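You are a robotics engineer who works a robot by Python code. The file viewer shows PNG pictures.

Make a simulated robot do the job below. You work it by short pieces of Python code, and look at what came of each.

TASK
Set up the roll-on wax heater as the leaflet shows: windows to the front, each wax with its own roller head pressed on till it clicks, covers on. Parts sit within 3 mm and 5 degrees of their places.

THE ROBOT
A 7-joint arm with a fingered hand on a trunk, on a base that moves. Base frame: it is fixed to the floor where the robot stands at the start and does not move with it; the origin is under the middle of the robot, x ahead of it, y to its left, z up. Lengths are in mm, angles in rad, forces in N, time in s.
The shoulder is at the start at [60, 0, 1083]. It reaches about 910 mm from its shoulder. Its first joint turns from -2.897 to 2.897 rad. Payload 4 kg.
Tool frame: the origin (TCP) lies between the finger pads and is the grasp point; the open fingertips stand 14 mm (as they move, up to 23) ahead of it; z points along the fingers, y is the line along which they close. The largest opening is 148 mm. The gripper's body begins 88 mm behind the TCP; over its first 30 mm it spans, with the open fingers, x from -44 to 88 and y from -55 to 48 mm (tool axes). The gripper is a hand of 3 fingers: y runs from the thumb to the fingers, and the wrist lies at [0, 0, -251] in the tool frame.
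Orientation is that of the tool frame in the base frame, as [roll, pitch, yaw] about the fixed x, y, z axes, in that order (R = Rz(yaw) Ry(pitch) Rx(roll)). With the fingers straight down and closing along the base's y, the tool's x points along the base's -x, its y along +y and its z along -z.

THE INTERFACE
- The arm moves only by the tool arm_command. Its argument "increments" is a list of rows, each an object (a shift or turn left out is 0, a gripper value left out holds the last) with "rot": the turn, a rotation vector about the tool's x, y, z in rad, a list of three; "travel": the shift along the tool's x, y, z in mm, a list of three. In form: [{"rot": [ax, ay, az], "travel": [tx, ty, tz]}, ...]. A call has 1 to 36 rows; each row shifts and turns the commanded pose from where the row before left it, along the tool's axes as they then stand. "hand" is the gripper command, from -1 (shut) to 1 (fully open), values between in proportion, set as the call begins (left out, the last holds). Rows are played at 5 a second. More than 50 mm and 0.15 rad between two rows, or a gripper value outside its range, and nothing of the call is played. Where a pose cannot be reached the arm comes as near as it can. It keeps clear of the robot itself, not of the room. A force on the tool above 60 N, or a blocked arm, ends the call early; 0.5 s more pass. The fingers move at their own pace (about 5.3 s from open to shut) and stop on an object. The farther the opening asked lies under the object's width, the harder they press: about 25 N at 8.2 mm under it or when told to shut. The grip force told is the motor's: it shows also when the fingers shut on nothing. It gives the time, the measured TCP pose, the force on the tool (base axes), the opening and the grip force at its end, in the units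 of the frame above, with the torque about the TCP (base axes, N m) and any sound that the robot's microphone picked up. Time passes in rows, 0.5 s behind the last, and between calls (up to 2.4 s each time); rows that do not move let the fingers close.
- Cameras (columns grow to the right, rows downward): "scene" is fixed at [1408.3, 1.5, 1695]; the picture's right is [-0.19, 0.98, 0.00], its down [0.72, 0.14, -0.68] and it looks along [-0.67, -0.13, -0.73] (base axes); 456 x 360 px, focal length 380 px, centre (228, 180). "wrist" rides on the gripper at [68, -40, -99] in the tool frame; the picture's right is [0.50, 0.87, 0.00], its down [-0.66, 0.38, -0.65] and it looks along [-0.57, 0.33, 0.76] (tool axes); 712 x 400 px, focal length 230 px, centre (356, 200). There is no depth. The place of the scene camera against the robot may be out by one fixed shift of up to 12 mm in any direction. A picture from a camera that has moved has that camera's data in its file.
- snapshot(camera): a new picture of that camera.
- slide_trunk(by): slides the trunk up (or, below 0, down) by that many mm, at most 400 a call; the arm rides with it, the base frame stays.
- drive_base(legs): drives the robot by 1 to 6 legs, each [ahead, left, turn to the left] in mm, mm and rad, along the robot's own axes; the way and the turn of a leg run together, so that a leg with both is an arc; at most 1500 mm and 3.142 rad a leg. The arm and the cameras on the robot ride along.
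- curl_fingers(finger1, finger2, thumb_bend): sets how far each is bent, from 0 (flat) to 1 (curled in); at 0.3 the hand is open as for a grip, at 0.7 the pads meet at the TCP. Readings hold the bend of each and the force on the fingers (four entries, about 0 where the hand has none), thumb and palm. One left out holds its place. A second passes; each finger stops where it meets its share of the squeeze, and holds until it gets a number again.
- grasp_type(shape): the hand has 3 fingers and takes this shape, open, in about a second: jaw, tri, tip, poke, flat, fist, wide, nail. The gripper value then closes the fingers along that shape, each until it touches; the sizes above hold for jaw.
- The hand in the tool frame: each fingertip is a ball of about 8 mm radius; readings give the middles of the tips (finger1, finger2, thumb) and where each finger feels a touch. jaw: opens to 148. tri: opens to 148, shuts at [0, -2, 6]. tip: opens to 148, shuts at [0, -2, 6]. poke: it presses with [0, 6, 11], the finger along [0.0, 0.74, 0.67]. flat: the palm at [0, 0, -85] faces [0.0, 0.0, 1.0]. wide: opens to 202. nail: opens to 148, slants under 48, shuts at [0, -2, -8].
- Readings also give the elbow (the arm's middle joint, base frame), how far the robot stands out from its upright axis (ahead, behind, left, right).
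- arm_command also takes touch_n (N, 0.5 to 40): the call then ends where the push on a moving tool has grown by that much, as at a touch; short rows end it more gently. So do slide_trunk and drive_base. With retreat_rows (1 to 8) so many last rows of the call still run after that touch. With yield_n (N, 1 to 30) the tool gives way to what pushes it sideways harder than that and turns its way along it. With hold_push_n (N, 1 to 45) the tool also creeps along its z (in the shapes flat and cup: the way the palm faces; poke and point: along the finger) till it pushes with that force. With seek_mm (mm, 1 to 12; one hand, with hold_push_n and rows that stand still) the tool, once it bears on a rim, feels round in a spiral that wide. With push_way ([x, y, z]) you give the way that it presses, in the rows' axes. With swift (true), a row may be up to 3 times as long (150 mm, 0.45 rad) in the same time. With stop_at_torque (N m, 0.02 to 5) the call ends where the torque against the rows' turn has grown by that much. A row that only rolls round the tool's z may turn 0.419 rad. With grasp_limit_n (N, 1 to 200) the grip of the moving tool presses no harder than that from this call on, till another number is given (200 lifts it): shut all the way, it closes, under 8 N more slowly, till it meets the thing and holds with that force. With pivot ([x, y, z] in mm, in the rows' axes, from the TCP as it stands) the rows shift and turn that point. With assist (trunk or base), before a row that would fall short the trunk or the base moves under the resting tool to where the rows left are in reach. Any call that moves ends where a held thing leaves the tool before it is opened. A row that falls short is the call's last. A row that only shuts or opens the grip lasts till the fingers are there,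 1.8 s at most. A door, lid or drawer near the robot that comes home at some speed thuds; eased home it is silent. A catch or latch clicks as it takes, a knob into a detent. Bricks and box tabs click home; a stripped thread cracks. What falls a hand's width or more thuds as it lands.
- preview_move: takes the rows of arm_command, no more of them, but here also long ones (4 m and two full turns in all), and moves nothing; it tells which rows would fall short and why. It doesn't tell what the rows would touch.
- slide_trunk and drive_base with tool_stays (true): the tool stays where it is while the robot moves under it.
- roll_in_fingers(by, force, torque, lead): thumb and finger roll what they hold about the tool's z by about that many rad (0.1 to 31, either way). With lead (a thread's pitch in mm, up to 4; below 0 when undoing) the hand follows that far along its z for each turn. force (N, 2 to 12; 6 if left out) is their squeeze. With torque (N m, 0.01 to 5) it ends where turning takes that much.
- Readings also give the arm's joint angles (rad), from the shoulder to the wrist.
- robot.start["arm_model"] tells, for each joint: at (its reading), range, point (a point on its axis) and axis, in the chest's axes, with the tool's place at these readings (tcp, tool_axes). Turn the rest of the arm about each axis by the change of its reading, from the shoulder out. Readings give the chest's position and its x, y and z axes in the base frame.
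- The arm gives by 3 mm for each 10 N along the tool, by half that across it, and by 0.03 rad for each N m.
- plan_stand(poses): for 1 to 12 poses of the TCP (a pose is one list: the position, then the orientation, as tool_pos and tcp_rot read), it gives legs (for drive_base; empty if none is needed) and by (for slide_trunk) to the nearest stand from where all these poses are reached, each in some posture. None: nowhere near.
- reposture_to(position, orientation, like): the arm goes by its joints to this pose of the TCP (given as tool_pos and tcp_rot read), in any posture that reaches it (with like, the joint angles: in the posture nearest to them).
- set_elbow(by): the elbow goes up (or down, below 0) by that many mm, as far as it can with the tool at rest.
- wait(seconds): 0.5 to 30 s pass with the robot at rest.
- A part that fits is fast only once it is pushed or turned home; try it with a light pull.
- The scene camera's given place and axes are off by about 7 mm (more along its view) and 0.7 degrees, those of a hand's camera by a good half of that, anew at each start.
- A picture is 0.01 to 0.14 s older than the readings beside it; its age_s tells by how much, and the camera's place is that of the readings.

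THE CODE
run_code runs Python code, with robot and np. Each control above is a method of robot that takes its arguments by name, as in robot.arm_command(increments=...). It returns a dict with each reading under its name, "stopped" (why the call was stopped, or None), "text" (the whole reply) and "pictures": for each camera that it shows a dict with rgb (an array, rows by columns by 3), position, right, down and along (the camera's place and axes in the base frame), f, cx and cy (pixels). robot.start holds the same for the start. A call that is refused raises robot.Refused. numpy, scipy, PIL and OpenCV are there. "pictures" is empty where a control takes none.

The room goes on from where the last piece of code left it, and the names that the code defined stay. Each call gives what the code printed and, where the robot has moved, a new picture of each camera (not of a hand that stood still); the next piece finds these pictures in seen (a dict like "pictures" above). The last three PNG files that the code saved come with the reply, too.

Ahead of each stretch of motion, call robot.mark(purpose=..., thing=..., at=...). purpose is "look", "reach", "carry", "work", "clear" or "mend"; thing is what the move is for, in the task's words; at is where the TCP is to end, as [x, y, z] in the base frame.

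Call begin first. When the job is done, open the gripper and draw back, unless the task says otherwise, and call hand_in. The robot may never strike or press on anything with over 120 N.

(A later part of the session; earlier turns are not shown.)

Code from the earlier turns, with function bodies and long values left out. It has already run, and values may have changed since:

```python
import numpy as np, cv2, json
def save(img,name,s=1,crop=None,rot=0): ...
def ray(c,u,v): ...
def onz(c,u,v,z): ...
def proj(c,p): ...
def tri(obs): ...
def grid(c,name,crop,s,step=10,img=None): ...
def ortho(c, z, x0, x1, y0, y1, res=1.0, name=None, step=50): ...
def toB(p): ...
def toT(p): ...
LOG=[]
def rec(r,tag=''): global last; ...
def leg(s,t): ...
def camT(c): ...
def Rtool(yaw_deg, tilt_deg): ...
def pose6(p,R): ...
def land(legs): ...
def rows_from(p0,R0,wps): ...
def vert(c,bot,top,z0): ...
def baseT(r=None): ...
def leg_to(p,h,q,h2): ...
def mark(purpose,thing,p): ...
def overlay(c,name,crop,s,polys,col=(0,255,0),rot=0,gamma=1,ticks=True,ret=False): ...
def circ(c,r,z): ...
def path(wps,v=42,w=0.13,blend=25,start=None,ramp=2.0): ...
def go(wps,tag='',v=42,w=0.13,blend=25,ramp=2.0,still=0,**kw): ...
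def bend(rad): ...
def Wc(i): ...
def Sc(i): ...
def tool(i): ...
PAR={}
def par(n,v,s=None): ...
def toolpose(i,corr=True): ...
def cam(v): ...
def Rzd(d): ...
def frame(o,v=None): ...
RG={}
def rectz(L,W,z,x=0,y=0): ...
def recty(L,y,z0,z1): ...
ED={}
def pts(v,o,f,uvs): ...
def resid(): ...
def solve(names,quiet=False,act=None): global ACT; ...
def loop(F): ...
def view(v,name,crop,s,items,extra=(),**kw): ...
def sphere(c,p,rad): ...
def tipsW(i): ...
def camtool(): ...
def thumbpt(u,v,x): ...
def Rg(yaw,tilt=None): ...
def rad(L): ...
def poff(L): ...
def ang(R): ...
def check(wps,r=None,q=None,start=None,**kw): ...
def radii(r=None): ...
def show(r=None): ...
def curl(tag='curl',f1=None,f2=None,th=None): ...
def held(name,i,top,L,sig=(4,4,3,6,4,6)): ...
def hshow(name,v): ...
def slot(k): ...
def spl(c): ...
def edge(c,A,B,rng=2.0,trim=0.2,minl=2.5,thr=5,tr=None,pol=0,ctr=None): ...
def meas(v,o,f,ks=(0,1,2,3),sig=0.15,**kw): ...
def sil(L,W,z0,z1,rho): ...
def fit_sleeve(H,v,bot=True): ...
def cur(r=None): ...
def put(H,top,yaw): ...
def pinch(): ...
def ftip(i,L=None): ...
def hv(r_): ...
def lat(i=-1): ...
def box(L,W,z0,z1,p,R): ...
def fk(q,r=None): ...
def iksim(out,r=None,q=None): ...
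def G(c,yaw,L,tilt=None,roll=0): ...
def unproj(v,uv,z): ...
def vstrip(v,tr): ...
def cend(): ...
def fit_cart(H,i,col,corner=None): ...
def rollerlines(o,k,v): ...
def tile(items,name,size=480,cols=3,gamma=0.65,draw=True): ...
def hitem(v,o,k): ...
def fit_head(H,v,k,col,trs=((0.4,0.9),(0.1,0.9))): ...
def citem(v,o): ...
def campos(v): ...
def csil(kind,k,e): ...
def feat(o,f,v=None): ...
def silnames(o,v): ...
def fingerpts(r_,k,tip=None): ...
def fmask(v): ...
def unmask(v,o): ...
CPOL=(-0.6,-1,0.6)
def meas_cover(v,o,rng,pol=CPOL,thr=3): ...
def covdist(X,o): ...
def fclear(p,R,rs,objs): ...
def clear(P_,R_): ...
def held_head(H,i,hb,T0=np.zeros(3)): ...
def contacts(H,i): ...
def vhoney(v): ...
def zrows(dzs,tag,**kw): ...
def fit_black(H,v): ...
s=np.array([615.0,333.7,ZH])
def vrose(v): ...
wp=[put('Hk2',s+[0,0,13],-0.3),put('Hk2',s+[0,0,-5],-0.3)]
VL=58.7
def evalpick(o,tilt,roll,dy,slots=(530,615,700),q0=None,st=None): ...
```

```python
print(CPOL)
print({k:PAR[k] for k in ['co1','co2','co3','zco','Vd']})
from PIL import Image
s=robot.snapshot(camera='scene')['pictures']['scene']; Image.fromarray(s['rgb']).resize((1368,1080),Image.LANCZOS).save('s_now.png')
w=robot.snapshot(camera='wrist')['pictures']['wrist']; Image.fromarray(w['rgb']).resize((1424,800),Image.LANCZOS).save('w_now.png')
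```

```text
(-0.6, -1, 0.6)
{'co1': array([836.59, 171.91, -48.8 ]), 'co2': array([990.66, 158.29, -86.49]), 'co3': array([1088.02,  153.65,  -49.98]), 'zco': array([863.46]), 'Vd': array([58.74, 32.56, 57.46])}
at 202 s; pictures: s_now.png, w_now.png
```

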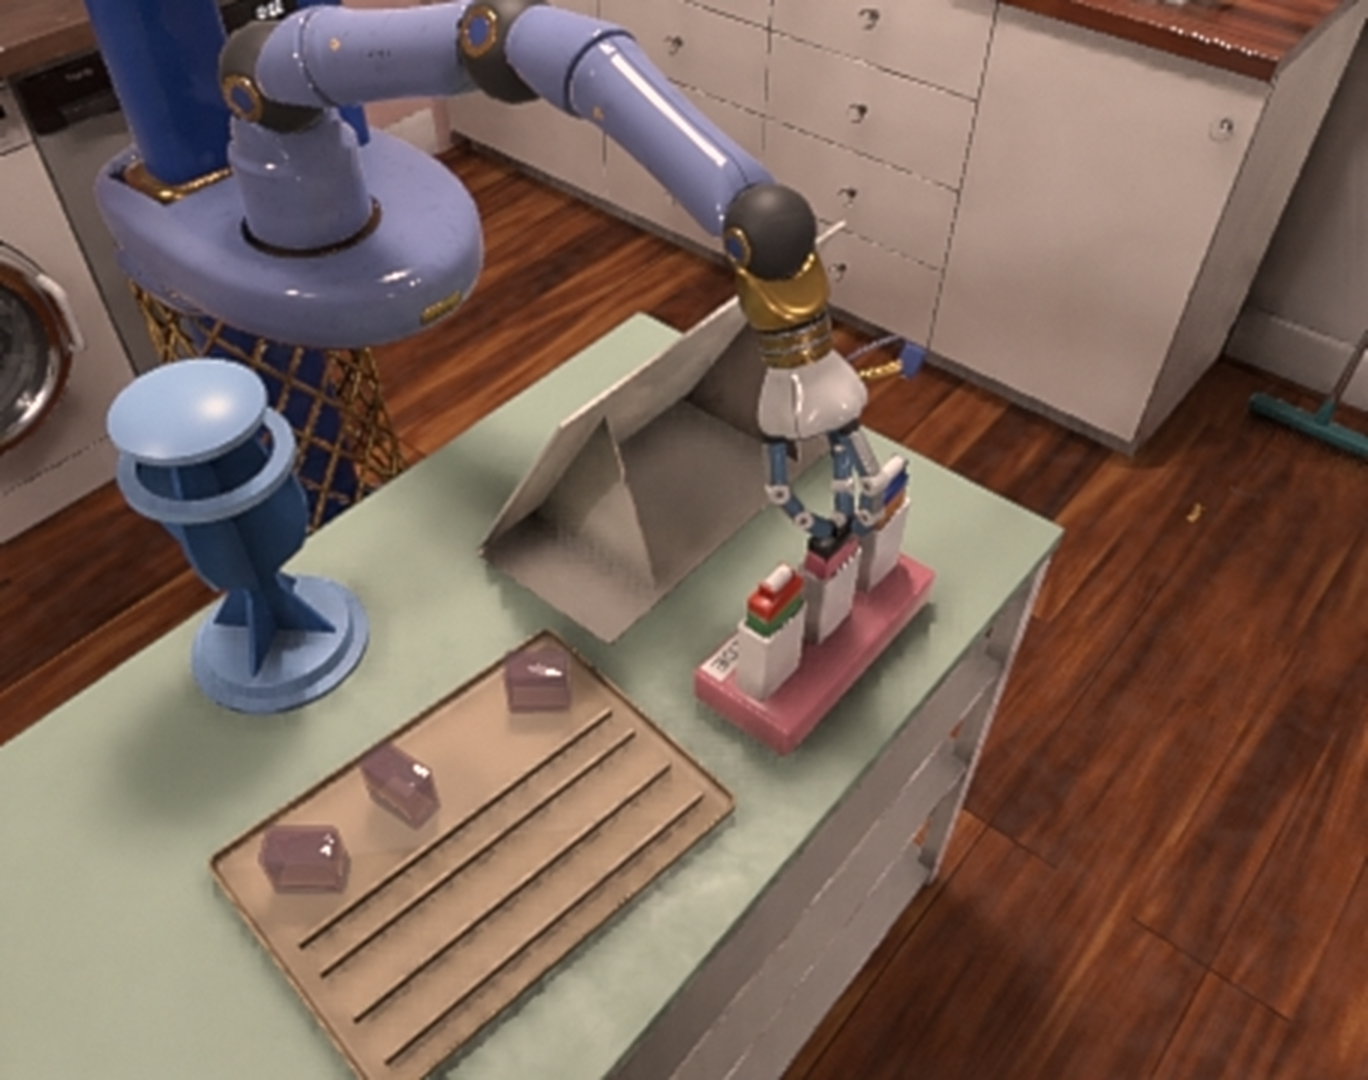

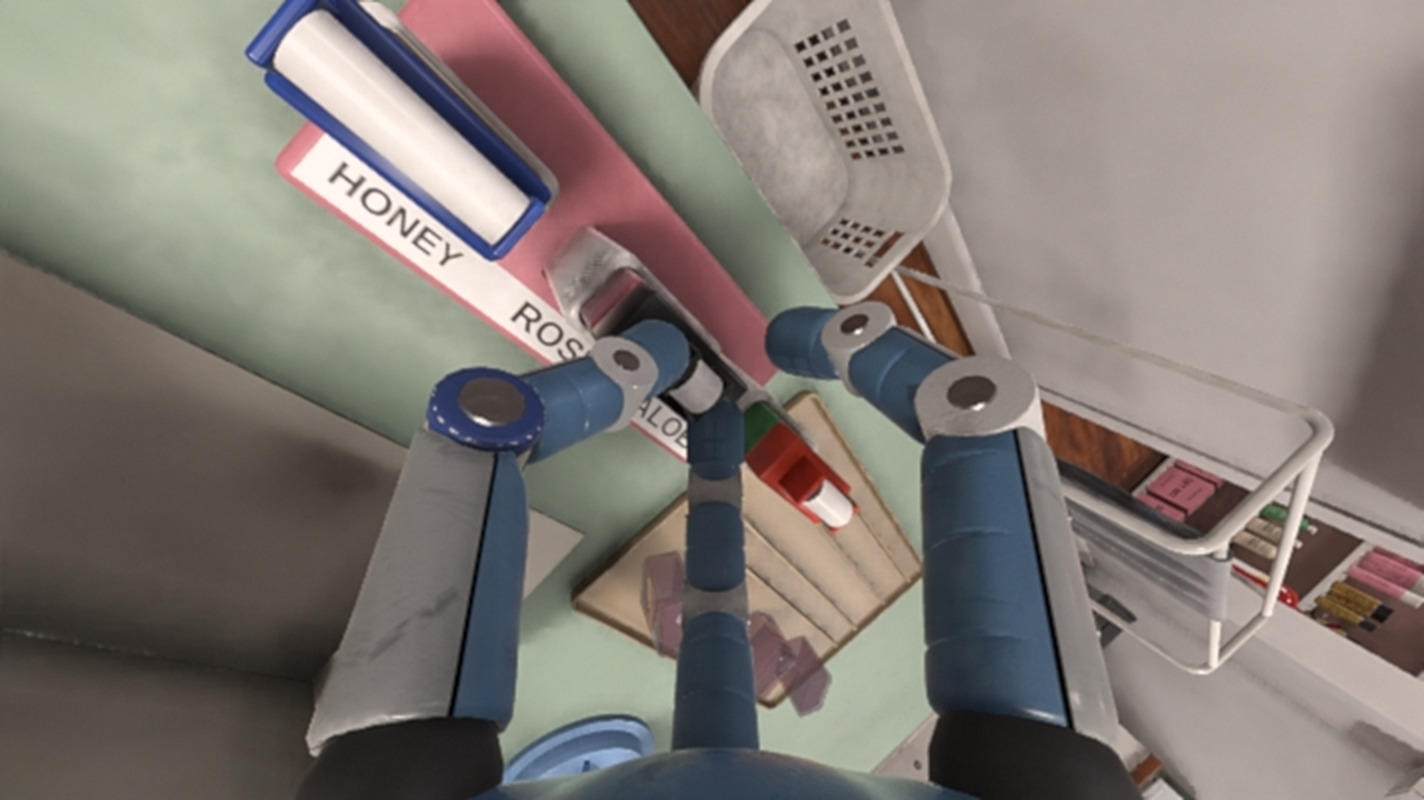

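```python
for t_ in (32,34,36): evalpick('co2',t_,0,0)
for a in [(36,-10,-8),(38,-10,-4),(40,-10,-4),(40,-6,-6),(38,-8,-6)]: evalpick('co3',*a)
c2=np.r_[PAR['co2'][:2],PAR['zco'][0]-12]; y2=PAR['co2'][2]
p,R=cur()
wps=[(p+[0,0,55],R),G([800,290,1040],-30,VL,32),G(c2+[0,10,150],y2+5,VL,34),G(c2+[0,0,42],y2,VL,34)]
res=check(wps,blend=25)
for q,P_,R_ in res: print(q,np.round(clear(P_,R_)),P_[-1].round())
```

```text
co2 32 0 0 fingers [21.2 76.5 74. ] arm [89. 46.] reach 625 wrist [ 873.  151. 1082.] q567 [0.67 0.82 1.93] slots [638, 633, 639]
co2 34 0 0 fingers [23.7 76.5 74. ] arm [89. 38.] reach 621 wrist [ 865.  151. 1077.] q567 [0.68 0.8  1.94] slots [629, 624, 630]
co2 36 0 0 fingers [26.1 76.4 73.9] arm [89. 30.] reach 618 wrist [ 858.  150. 1073.] q567 [0.69 0.77 1.96] slots [621, 616, 622]
co3 36 -10 -8 fingers [104.8  72.3   8.6] arm [ 50. 111.] reach 636 wrist [ 955.  115. 1063.] q567 [0.66 0.6  1.29] slots [638, 626, 624]
co3 38 -10 -4 fingers [102.3  73.7   5.2] arm [ 45. 115.] reach 624 wrist [ 952.  101. 1058.] q567 [0.71 0.47 1.13] slots [625, 613, 612]
co3 40 -10 -4 fingers [100.   72.1   3.5] arm [ 43. 112.] reach 617 wrist [ 947.   96. 1053.] q567 [0.73 0.4  1.11] slots [617, 605, 604]
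co3 40 -6 -6 fingers [105.4  74.1   9.8] arm [ 37. 122.] reach 614 wrist [ 953.   89. 1058.] q567 [0.78 0.38 1.09] slots [615, 604, 605]
co3 38 -8 -6 fingers [105.1  74.    8.7] arm [ 43. 118.] reach 623 wrist [ 954.  100. 1061.] q567 [0.72 0.47 1.16] slots [625, 614, 614]
rows 18 clear blue/leaf [89. 62.] max reach 645 end elbow [ 645.  -76. 1196.] q [ 0.02  1.38 -1.06  0.97  0.64  0.84  1.92]
[-0.24  1.16 -0.65  0.74  0.61  0.93  1.01] [306. 103.] [ 614.  337. 1000.]
[-0.23  1.13 -0.66  0.7   0.6   0.98  1.02] [306. 114.] [ 619.  336. 1027.]
[-0.22  1.09 -0.68  0.75  0.59  0.97  1.03] [306. 116.] [ 644.  331. 1044.]
[-0.2   1.06 -0.7   0.82  0.6   0.92  1.03] [305. 111.] [ 682.  325. 1048.]
[-0.17  1.04 -0.71  0.88  0.61  0.88  1.04] [296. 103.] [ 722.  318. 1051.]
[-0.14  1.03 -0.73  0.91  0.61  0.85  1.05] [271. 100.] [ 761.  311. 1053.]
[-0.11  1.02 -0.76  0.93  0.62  0.83  1.08] [247.  95.] [ 799.  302. 1055.]
[-0.1   1.02 -0.8   0.98  0.62  0.81  1.15] [222.  90.] [ 830.  288. 1052.]
[-0.11  1.03 -0.85  1.02  0.61  0.8   1.24] [197.  87.] [ 857.  270. 1047.]
[-0.11  1.05 -0.9   1.04  0.61  0.8   1.34] [174.  89.] [ 885.  251. 1042.]
[-0.1   1.08 -0.95  1.05  0.6   0.81  1.44] [153.  96.] [ 912.  233. 1036.]
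[-0.08  1.11 -0.99  1.04  0.6   0.84  1.54] [133. 106.] [ 939.  215. 1031.]
[-0.04  1.15 -1.03  1.01  0.6   0.88  1.64] [116. 119.] [ 967.  196. 1026.]
[-0.    1.19 -1.07  0.97  0.6   0.92  1.73] [102. 130.] [ 991.  179. 1017.]
[ 0.01  1.24 -1.08  0.97  0.61  0.91  1.8 ] [ 95. 123.] [1004.  169.  993.]
[ 0.01  1.3  -1.07  0.98  0.63  0.87  1.86] [92. 94.] [1005.  164.  954.]
[ 0.02  1.36 -1.06  0.98  0.64  0.85  1.9 ] [89. 70.] [1005.  160.  922.]
[ 0.02  1.38 -1.06  0.97  0.64  0.84  1.92] [89. 62.] [1005.  159.  910.]
at 202 s; pictures: none, as the robot has not moved
```

```python
p,R=cur()
mark('clear','black roller head',p+[0,0,55])
curl('open black',f2=25,th=25)
TILT=34; PL=VL; RG0=Rg(0).T
p,R=cur()
wps=[(p+[0,0,55],R),G([800,290,1040],-30,VL,32),G(c2+[0,10,150],y2+5,VL,34),G(c2+[0,0,42],y2,VL,34)]
mark('reach','cover',G(c2,y2,VL)[0])
r=go(wps,'above co2',hand=hv(51))
i=len(LOG)-1; v='w%d'%i
tile([citem(v,'co2'),citem(v,'co3'),citem(v,'co1')],'t.png')
```

```text
#82 stop: None pinch [611.79 330.81 979.45] ang [-9.22 25.92 -0.62] F [ 0.97  0.53 -0.2 ] M [-0.02 -0.    0.  ] elbow [ 553.  -89. 1256.] chest z 1148.6 clear [306.  98.]
   r,z [[25.6, 6.5], [26.9, 6.9], [26.8, 6.4]] ff [0.1, 0.1, 0.1, 0.0, 0.1, 0.0] grip 0.1 q [-0.244, 1.166, -0.644, 0.752, 0.609, 0.901, 1.004]
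    {'mean force': [0.2, 0.11, -0.49]}
#83 stop: None pinch [992.01 156.95 893.05] ang [-86.46  33.74  -0.05] F [0.3  0.28 0.3 ] M [ 0.05 -0.02  0.02] elbow [ 646.  -75. 1199.] chest z 1148.9 clear [88. 64.]
   r,z [[49.9, 5.7], [51.1, 5.5], [50.0, 4.9]] ff [0.0, 0.0, 0.0, 0.1, 0.0, 0.1] grip 0.1 q [0.026, 1.365, -1.031, 0.974, 0.613, 0.827, 1.923]
at 207 s; pictures: scene, wrist, t.png
```

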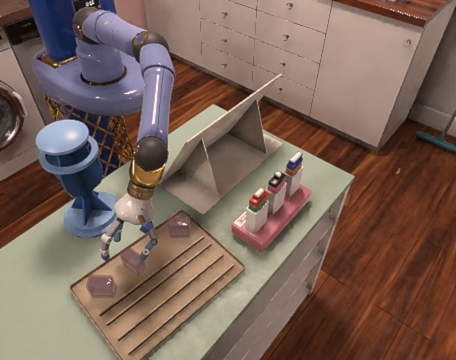

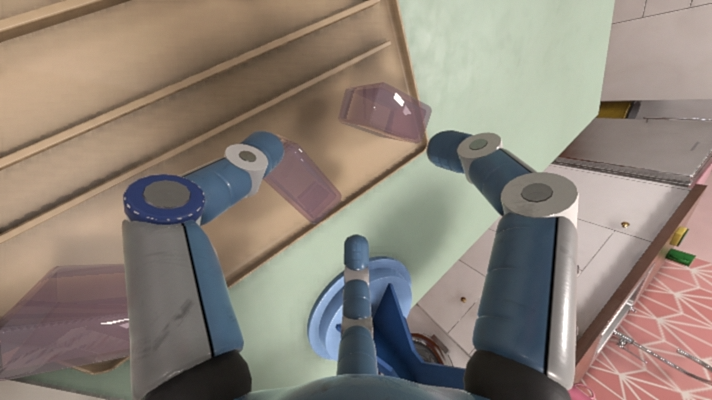

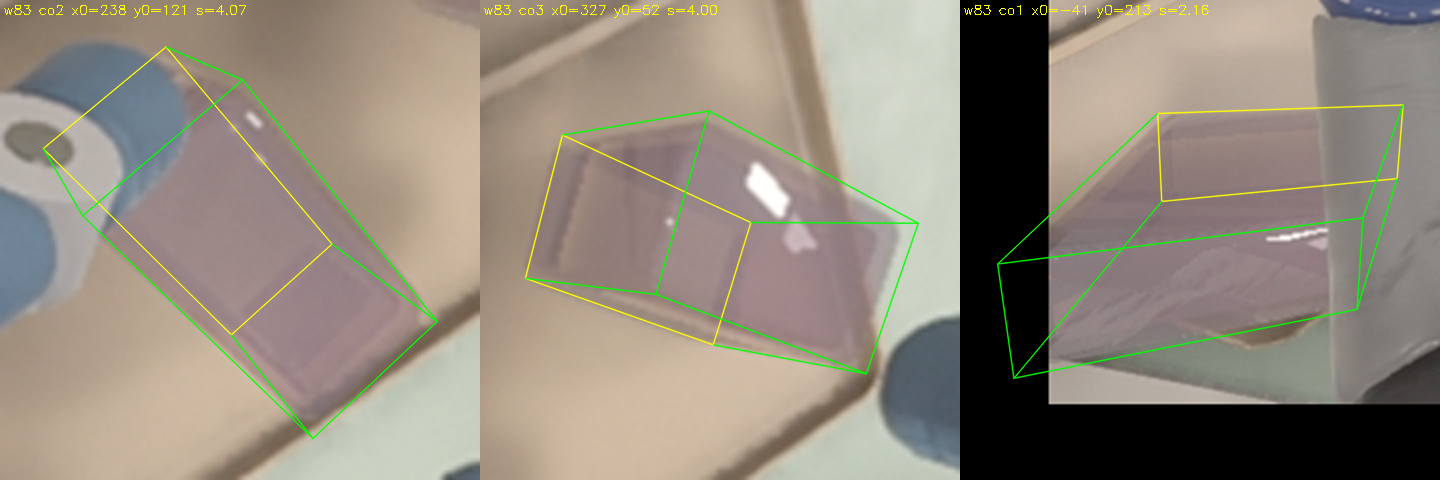

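```python
for o in ('co1','co2','co3'): meas_cover(v,o,3)
old={k:PAR[k].copy() for k in ('co1','co2','co3')}
solve(['v%d'%i,'co1','co2','co3'],act=['co1','co2','co3'])
tile([citem(v,'co2'),citem(v,'co3'),citem(v,'co1')],'t.png')
for j in range(len(LOG)):
    if 'grip' in LOG[j]['tag']: print(j,LOG[j]['tag'],LOG[j]['finger forces'])
print(rad(VL))
```

```text
rms 0.58
  v83 [ 0.1  -0.05  0.14  0.01 -0.69 -0.17] +- [0.11 0.11 0.14 0.69 0.61 0.49]
  co1 [836.6  171.88 -48.79] +- [0.03 0.04 0.14]
  co2 [990.67 158.21 -86.15] +- [0.06 0.06 0.24]
  co3 [1087.93  153.72  -50.07] +- [0.07 0.06 0.18]
11 grip [0.1, 12.7, 0.0, 0.1, 12.5, 0.0]
17 grip [0.0, 10.8, 0.0, 0.1, 10.8, 0.1]
21 regrip [0.1, 0.0, 0.1, 0.0, 0.0, 0.0]
23 grip [0.0, 8.0, 0.0, 0.1, 8.0, 0.0]
29 grip [0.1, 10.4, 0.0, 0.1, 10.3, 0.0]
37 grip [0.0, 12.4, 0.0, 0.0, 12.4, 0.0]
43 grip [0.1, 12.1, 0.1, 0.1, 12.1, 0.1]
49 grip [0.0, 11.9, 0.0, 0.1, 11.9, 0.0]
55 grip [0.0, 7.4, 0.1, 0.0, 8.0, 0.0]
65 grip [0.0, 9.5, 0.0, 0.1, 9.6, 0.0]
78 grip [0.0, 11.3, 0.1, 0.1, 11.2, 0.0]
43.128065108465044
at 207 s; pictures: t.png
```

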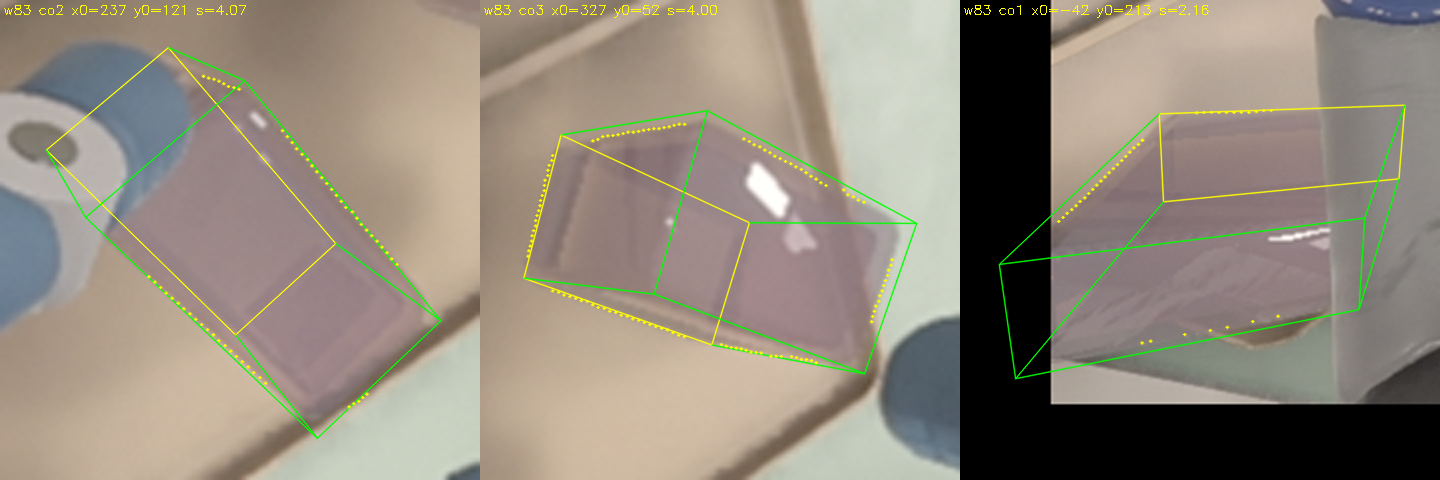

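```python
c2=np.r_[PAR['co2'][:2],PAR['zco'][0]-13]; y2=PAR['co2'][2]
r=go([G(c2,y2,VL)],'down co2',v=12)
lat()
r=curl('grip',f2=36,th=38); lat()
i=len(LOG)-1; v='w%d'%i
held('HV2',i,13,VL)
tile([citem(v,'HV2'),citem(v,'co2'),citem('s%d'%i,'HV2')],'t.png')
```

```text
#84 stop: None pinch [989.39 159.06 848.98] ang [-86.41  33.74  -0.11] F [0.53 0.06 0.  ] M [0.02 0.01 0.04] elbow [ 652.  -75. 1170.] chest z 1148.9 clear [89. 39.]
   r,z [[49.9, 5.7], [51.1, 5.5], [50.0, 4.9]] ff [0.0, 0.1, 0.0, 0.1, 0.1, 0.0] grip 0.2 q [0.04, 1.443, -1.012, 0.937, 0.621, 0.787, 1.965]
   lateral [-0.1 -0.7  0.6] f2 [44.64 -3.06 -1.46] th [-43.6   -3.03  -0.72]
#85 stop: None pinch [989.37 159.11 849.18] ang [-86.4   33.74  -0.1 ] F [0.1  0.85 0.2 ] M [ 0.02 -0.01 -0.02] elbow [ 650.  -75. 1173.] chest z 1148.9 clear [89. 39.]
   r,z [[49.9, 5.7], [38.5, 5.9], [40.8, 5.8]] ff [0.0, 9.8, 0.1, 0.1, 9.8, 0.1] grip 9.1 q [0.04, 1.443, -1.012, 0.937, 0.621, 0.787, 1.965]
    {'mean force': [-0.06, -0.08, 0.02], 'touch': [None, [-30.0, 17.1, 5.7], [-1.8, -36.0, 6.1]]}
   lateral [-0.1 -2.  -0.4] f2 [34.34  3.34  2.37] th [-35.13   0.57   0.62]
at 210 s; pictures: scene, wrist, t.png
```

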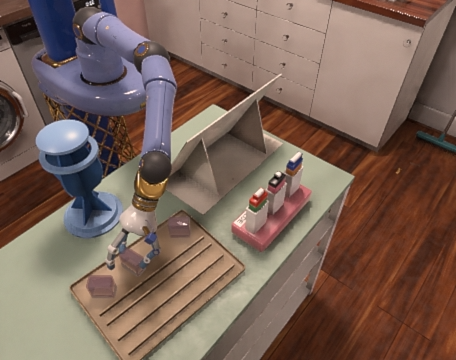

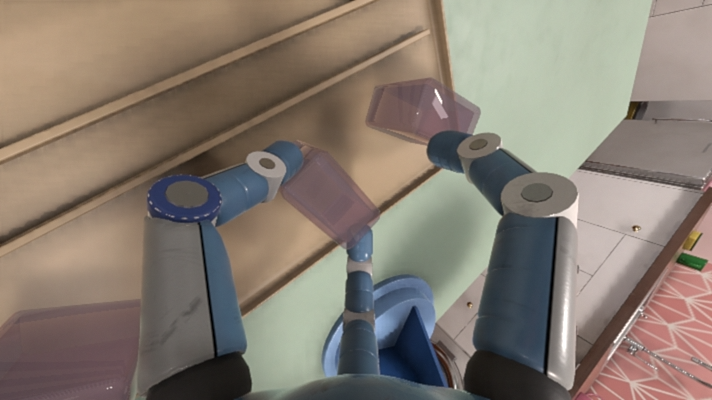

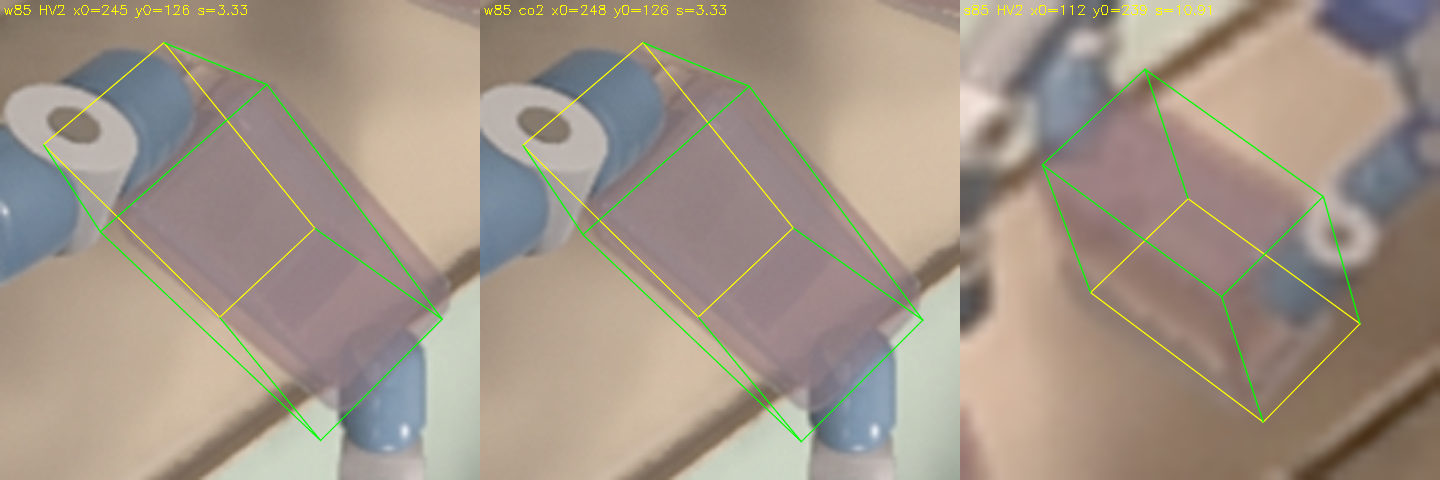

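```python
PAR['HV2'][1]+=3; PAR['HV2'][5]+=4
for o in ('co3',): meas_cover(v,o,3)
solve(['v%d'%i],act=['co3'])
for rng in (6,3):
    meas_cover(v,'HV2',rng); meas_cover('s%d'%i,'HV2',2)
    solve(['HV2'],act=['HV2'])
hshow('HV2',v); contacts('HV2',i)
tile([citem(v,'HV2'),citem('s%d'%i,'HV2')],'t.png',size=700,cols=2)
tile([citem(v,'HV2'),citem('s%d'%i,'HV2')],'t2.png',size=700,cols=2,draw=False)
```

```text
rms 0.5
  v85 [ 0.71 -0.31  0.52  0.08 -0.36 -0.13] +- [0.22 0.15 0.23 0.7  0.69 0.69]
rms 0.6
  HV2 [ -1.03 -11.12   0.44   0.24  -3.83   4.13] +- [0.64 0.15 0.58 0.49 1.18 0.57]
rms 0.79
  HV2 [ -1.04 -11.08  -0.25   0.19  -3.38   4.39] +- [0.62 0.15 0.44 0.5  1.22 0.51]
HV2 rel [-1.04  3.44  3.78  0.19 -3.38  4.39] world top [993.53 160.09 866.45] ypr [-82.01  -0.18  -3.47]
   tips in part frame [[34.4, -2.8, -16.5], [-35.1, -0.3, -14.1]]
at 210 s; pictures: t.png, t2.png
```

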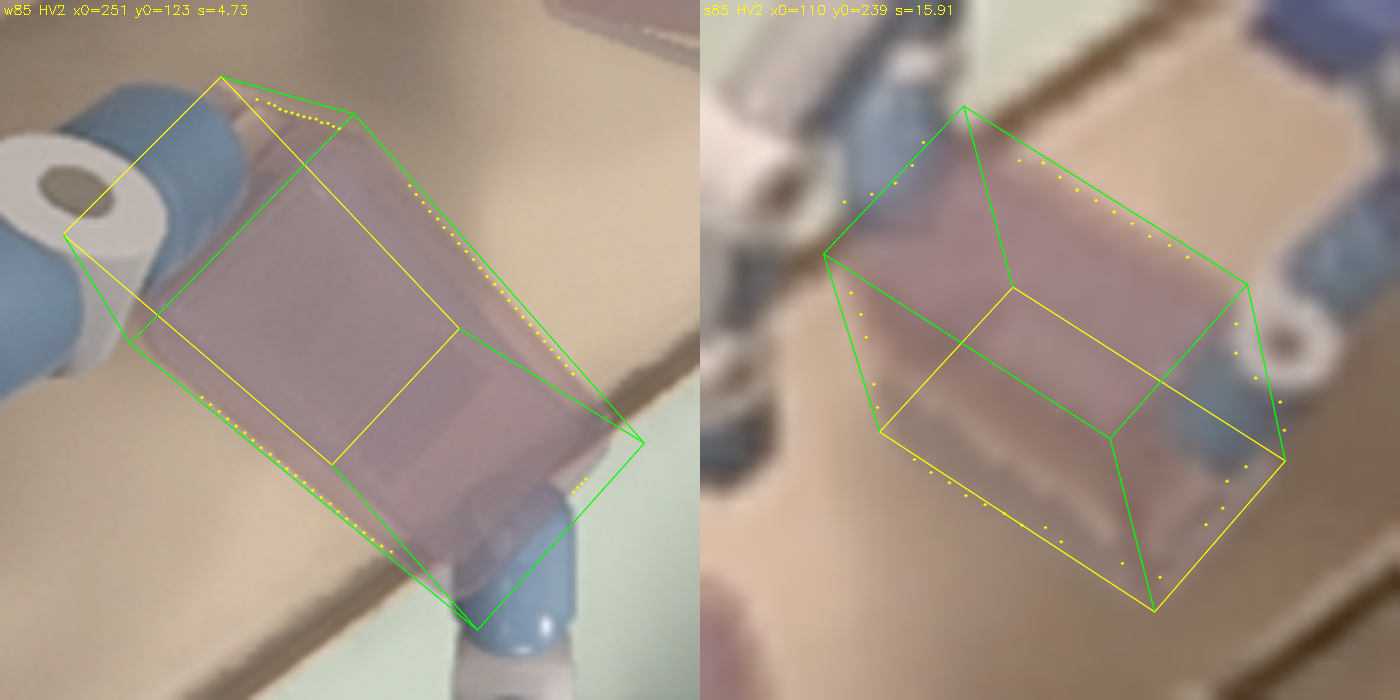

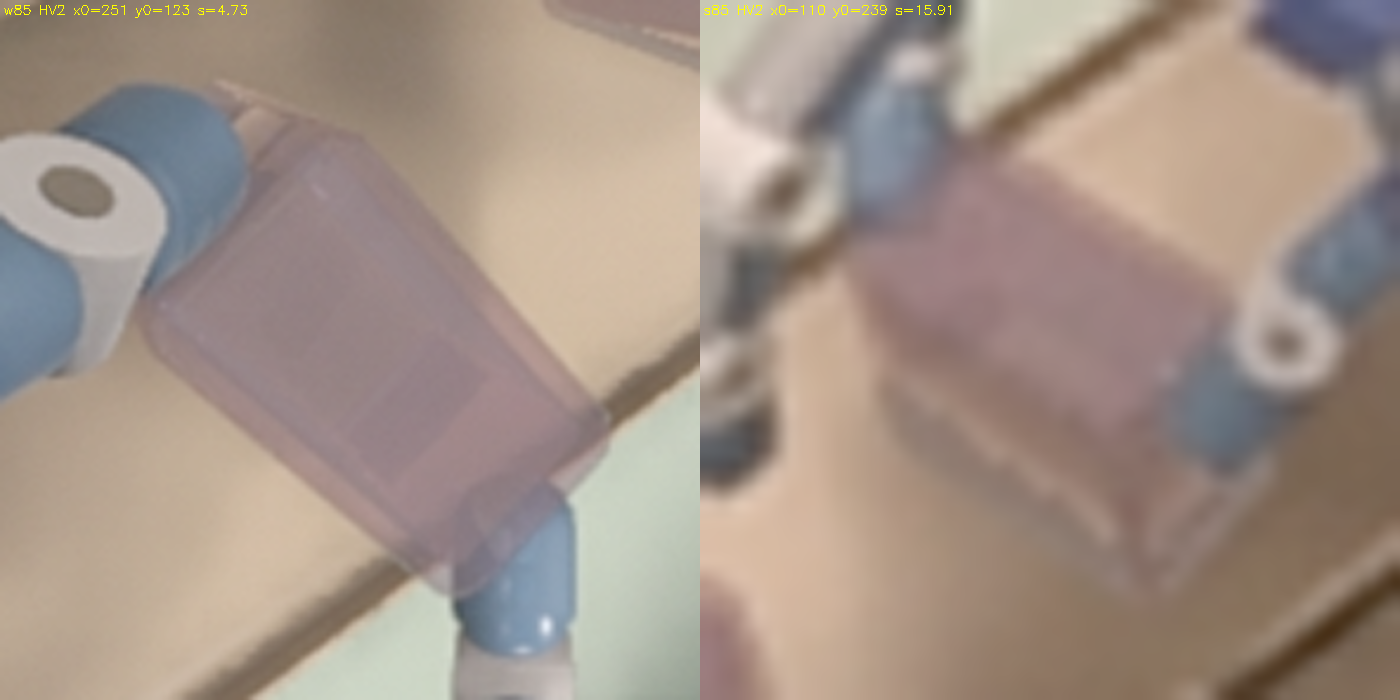

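```python
PAR['HV2'][2]=-1.2; PAR['HV2'][4]=-1.5; PAR['HV2'][0]=-0.8
print(PAR['SA'],PAR['CA'])
SAxy=PAR['SA'][:2]
p,R=cur()
hov=put('HV2',[*SAxy,1049],0)
wps=[(p+[0,0,70],R),put('HV2',[950,200,1010],-65),put('HV2',[790,315,1056],-8),hov]
res=check(wps,blend=22,v=38,w=0.12)
for q,P_,R_ in res: print(q,np.round(clear(P_,R_)),(P_[-1]+R_@RG['HV2']@PAR['HV2'][:3]).round())
print(ang(hov[1]))
```

```text
[699.76 333.73 930.36  -0.2 ] [700.45 333.04 958.91  -0.65]
rows 18 clear blue/leaf [89. 44.] max reach 631 end elbow [ 610. -106. 1300.] q [-0.04  1.01 -0.45  0.86  0.61  0.78  0.71]
[ 0.04  1.42 -1.02  0.94  0.62  0.8   1.96] [89. 44.] [994. 160. 876.]
[ 0.03  1.37 -1.03  0.96  0.61  0.83  1.93] [90. 60.] [993. 160. 904.]
[ 0.01  1.31 -1.03  0.99  0.6   0.84  1.88] [93. 81.] [988. 165. 938.]
[-0.01  1.24 -1.01  1.03  0.59  0.82  1.79] [102. 100.] [975. 177. 966.]
[-0.04  1.17 -0.98  1.05  0.59  0.8   1.68] [114. 104.] [959. 191. 993.]
[-0.05  1.12 -0.95  1.07  0.58  0.77  1.58] [126. 103.] [ 942.  205. 1010.]
[-0.06  1.08 -0.9   1.1   0.59  0.74  1.47] [139.  97.] [ 924.  218. 1017.]
[-0.06  1.04 -0.85  1.11  0.59  0.71  1.36] [153.  92.] [ 906.  231. 1023.]
[-0.06  1.01 -0.8   1.11  0.59  0.69  1.26] [168.  88.] [ 888.  243. 1028.]
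[-0.04  0.99 -0.74  1.1   0.6   0.68  1.15] [184.  86.] [ 869.  256. 1033.]
[-0.03  0.97 -0.68  1.07  0.6   0.68  1.05] [201.  87.] [ 852.  269. 1038.]
[-0.    0.97 -0.62  1.03  0.61  0.69  0.95] [220.  90.] [ 834.  282. 1043.]
[ 0.02  0.97 -0.56  0.98  0.61  0.72  0.85] [235.  96.] [ 816.  296. 1048.]
[ 0.05  0.99 -0.51  0.91  0.62  0.76  0.77] [246. 103.] [ 797.  308. 1053.]
[ 0.04  1.   -0.48  0.88  0.62  0.78  0.72] [257. 107.] [ 770.  318. 1054.]
[ 0.    1.   -0.47  0.87  0.61  0.78  0.71] [272. 110.] [ 737.  326. 1052.]
[-0.03  1.01 -0.46  0.86  0.61  0.78  0.71] [280. 114.] [ 710.  332. 1050.]
[-0.04  1.01 -0.45  0.86  0.61  0.78  0.71] [282. 115.] [ 700.  334. 1049.]
[-4.4  33.75  1.49]
at 210 s; pictures: none, as the robot has not moved
```

```python
mark('carry','cover',put('HV2',[*SAxy,989],0)[0])
hov=put('HV2',[*SAxy,1050],0)
wps=[(p+[0,0,70],R),put('HV2',[950,200,1010],-65),put('HV2',[790,315,1057],-8),hov]
r=go(wps,'cover above aloe',blend=22,v=38,w=0.12); lat()
i=len(LOG)-1; v='w%d'%i; sv='s%d'%i
tile([citem(v,'HV2'),citem(sv,'HV2')],'t.png',size=700,cols=2)
tile([citem(v,'HV2'),citem(sv,'HV2')],'t2.png',size=700,cols=2,draw=False)
```

```text
#86 stop: None pinch [ 697.61  329.04 1033.68] ang [-4.15 33.57  1.42] F [ 0.49 -0.07 -0.7 ] M [-0.02  0.04  0.  ] elbow [ 609. -108. 1302.] chest z 1149.2 clear [284. 114.]
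   r,z [[49.9, 5.7], [38.7, 6.1], [40.4, 5.8]] ff [0.1, 10.8, 0.1, 0.1, 10.9, 0.1] grip 10.9 q [-0.047, 1.007, -0.456, 0.866, 0.609, 0.78, 0.703]
    {'touch': [None, [-29.9, 15.8, 6.2], [-1.9, -35.7, 6.1]]}
   lateral [-0.1 -0.9 -0.1] f2 [33.96  2.5   1.57] th [-34.94   0.95   0.88]
at 214 s; pictures: scene, wrist, t.png, t2.png
```

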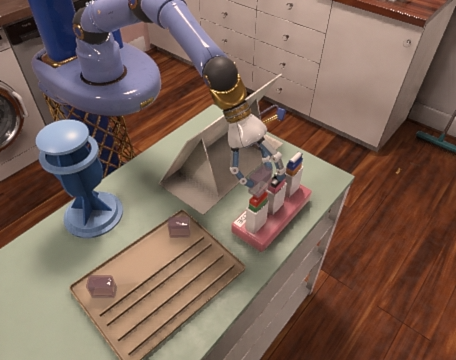

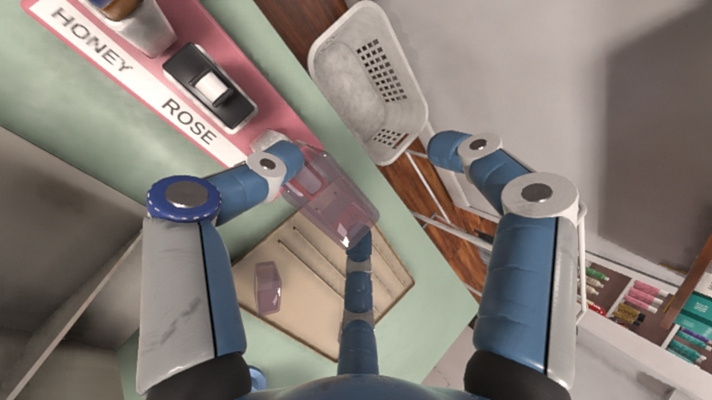

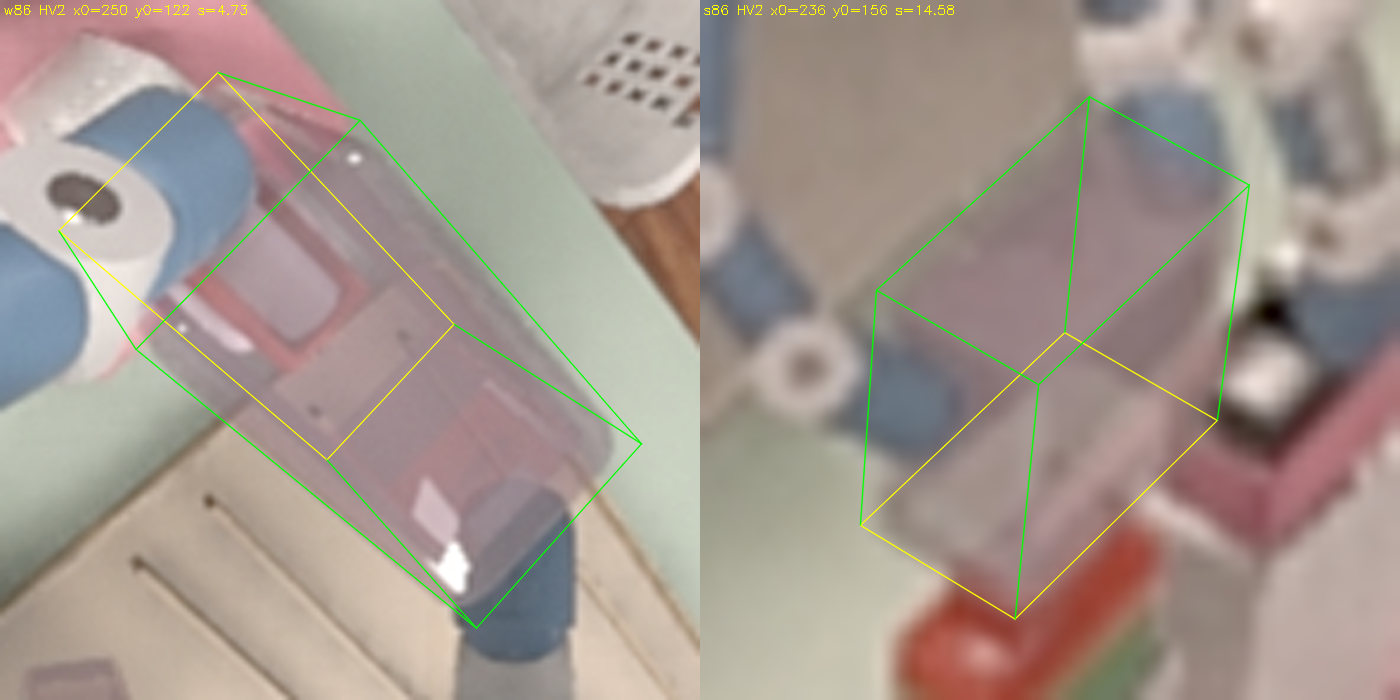

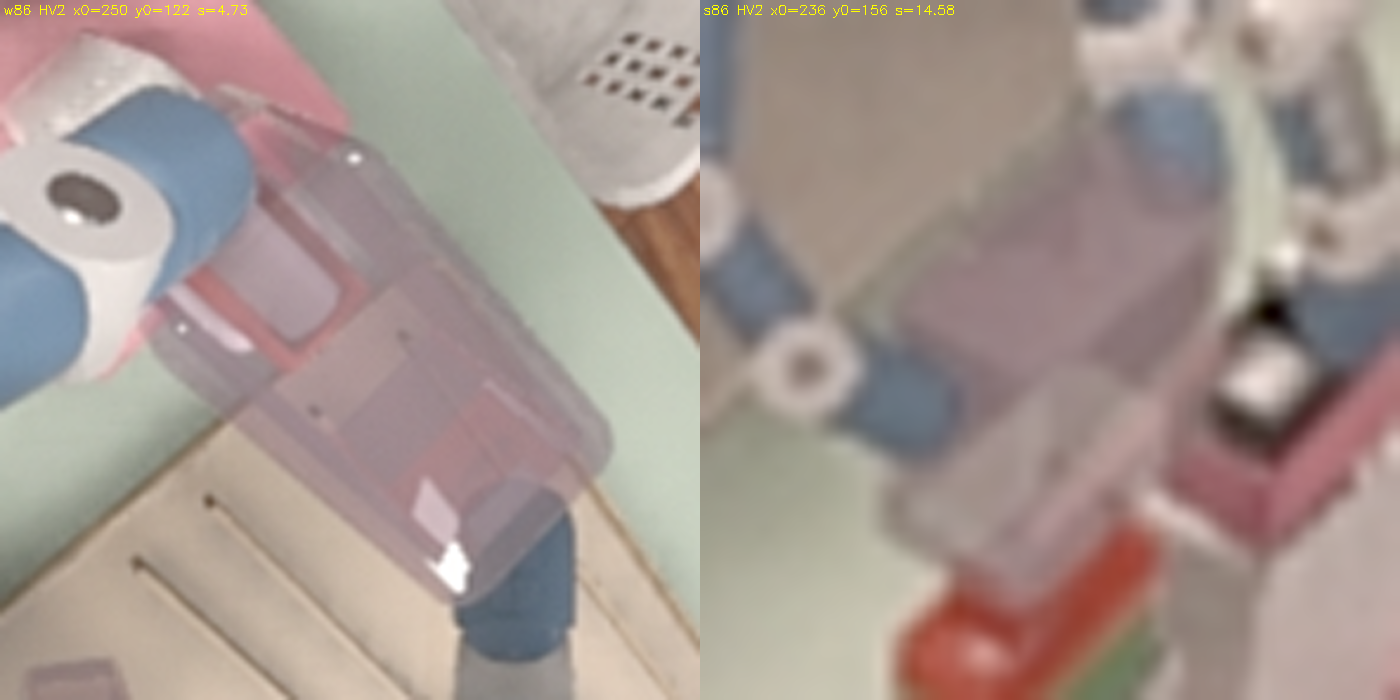

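```python
def avgpics(i,n=6):
    for c_ in ('wrist','scene'):
        A=[LOG[i]['pictures'][c_]['rgb'].astype(float)]+[robot.snapshot(camera=c_)['pictures'][c_]['rgb'].astype(float) for _ in range(n)]
        print(c_,[round(np.abs(a-A[-1]).mean(),2) for a in A])
avgpics(i,3)
vstrip(v,(0.05,0.6)); meas(v,'SR','out',(0,1,2),rng=3); unmask(v,'heat'); solve(['v%d'%i],act=['heat','SR'])
view(v,'t.png',(100,0,400,270),4,[('heat','strip'),('SR','out'),('SA','out')])
```

```text
wrist [np.float64(15.82), np.float64(3.62), np.float64(12.53), np.float64(0.0)]
scene [np.float64(0.8), np.float64(0.8), np.float64(0.8), np.float64(0.0)]
rms 0.57
  v86 [-1.23  0.27 -0.39  0.62  0.3  -0.27] +- [0.14 0.13 0.36 0.63 0.68 0.65]
at 214 s; pictures: t.png
```

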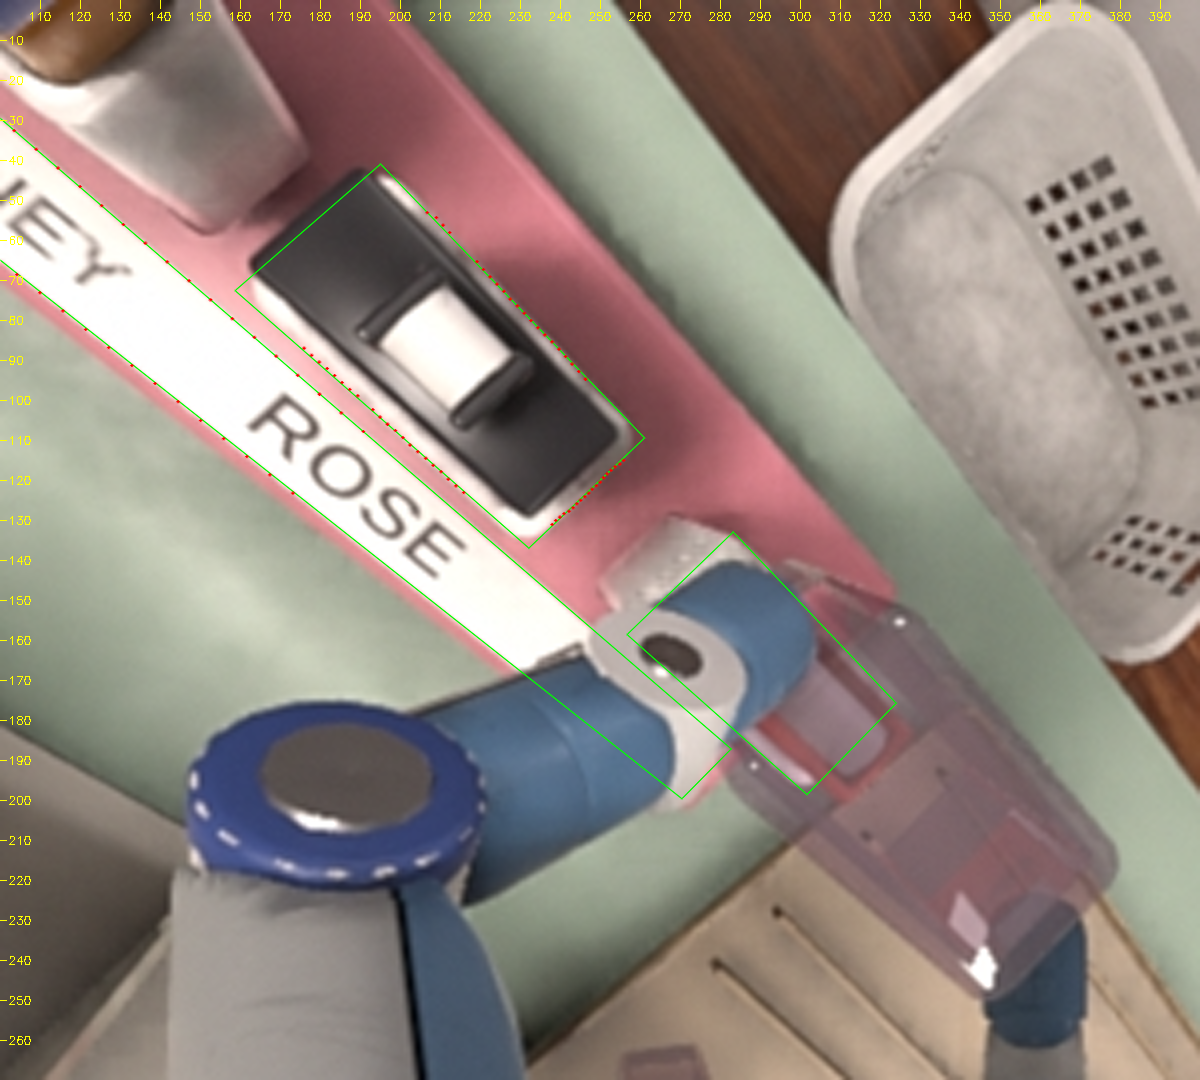

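```python
def sdiff(i,j,o,name,s=14):
    a=LOG[i]['pictures']['scene']['rgb'].astype(float); b=LOG[j]['pictures']['scene']['rgb'].astype(float)
    g=np.median(a[200:350,20:200]/np.maximum(b[200:350,20:200],1)); d=np.clip(128+3*(a/g-b),0,255).astype(np.uint8)
    c=cam('s%d'%i); c['rgb']=d; p,R=frame(o,'s%d'%i); m=proj(c,p-[0,0,29]).astype(int)
    polys=[feat(o,f,'s%d'%i) for f in silnames(o,'s%d'%i)]
    crop=(m[0]-25,m[1]-25,m[0]+25,m[1]+25)
    Image.fromarray(np.concatenate([overlay(c,'',crop,s,polys,gamma=1,ticks=False,ret=True),overlay(c,'',crop,s,[],gamma=1,ticks=False,ret=True)],1)).save(name)
def wsil(i,o,name,s=6):
    v='w%d'%i; c=cam(v); polys=[feat(o,f,v) for f in silnames(o,v)]; uv=proj(c,np.concatenate(polys)); m=((uv.min(0)+uv.max(0))/2).astype(int); crop=(m[0]-60,m[1]-62,m[0]+60,m[1]+62)
    p,R=frame(o,v); d=PAR['Vd']; polys+=[(loop(rectz(d[0],d[1],-d[2])@R.T+p),(255,255,0))]
    im=overlay(c,'',crop,s,polys,ticks=False,ret=True)
    for (vv,oo,f,k),(E,w) in ED.items():
        if vv==v and oo==o:
            for e in E: cv2.circle(im,tuple(int(x) for x in np.round(((e-crop[:2])*s-.5)*16)),16,(255,0,0),-1,cv2.LINE_AA,4)
    im2=overlay(c,'',crop,s,[],gamma=1,ret=True); 
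    Image.fromarray(np.concatenate([im,im2],1)).save(name)
for key in [k for k in ED if k[1]=='HV2']: ED.pop(key)
meas_cover(v,'HV2',3,pol=(-0.5,-1,-0.2))
solve(['HV2'],act=['HV2']); hshow('HV2',v); contacts('HV2',i)
sdiff(i,85,'HV2','t.png'); wsil(i,'HV2','t2.png')
```

```text
rms 0.49
  HV2 [ -0.81 -11.41  -0.16   0.03  -1.29   3.44] +- [0.8  0.16 0.65 0.94 1.78 0.58]
HV2 rel [-0.81  3.11  3.87  0.03 -1.29  3.44] world top [ 696.21  332.56 1050.14] ypr [-0.72 -0.31  0.17]
   tips in part frame [[34.3, -2.7, -16.1], [-34.5, -0.1, -15.2]]
at 214 s; pictures: t.png, t2.png
```

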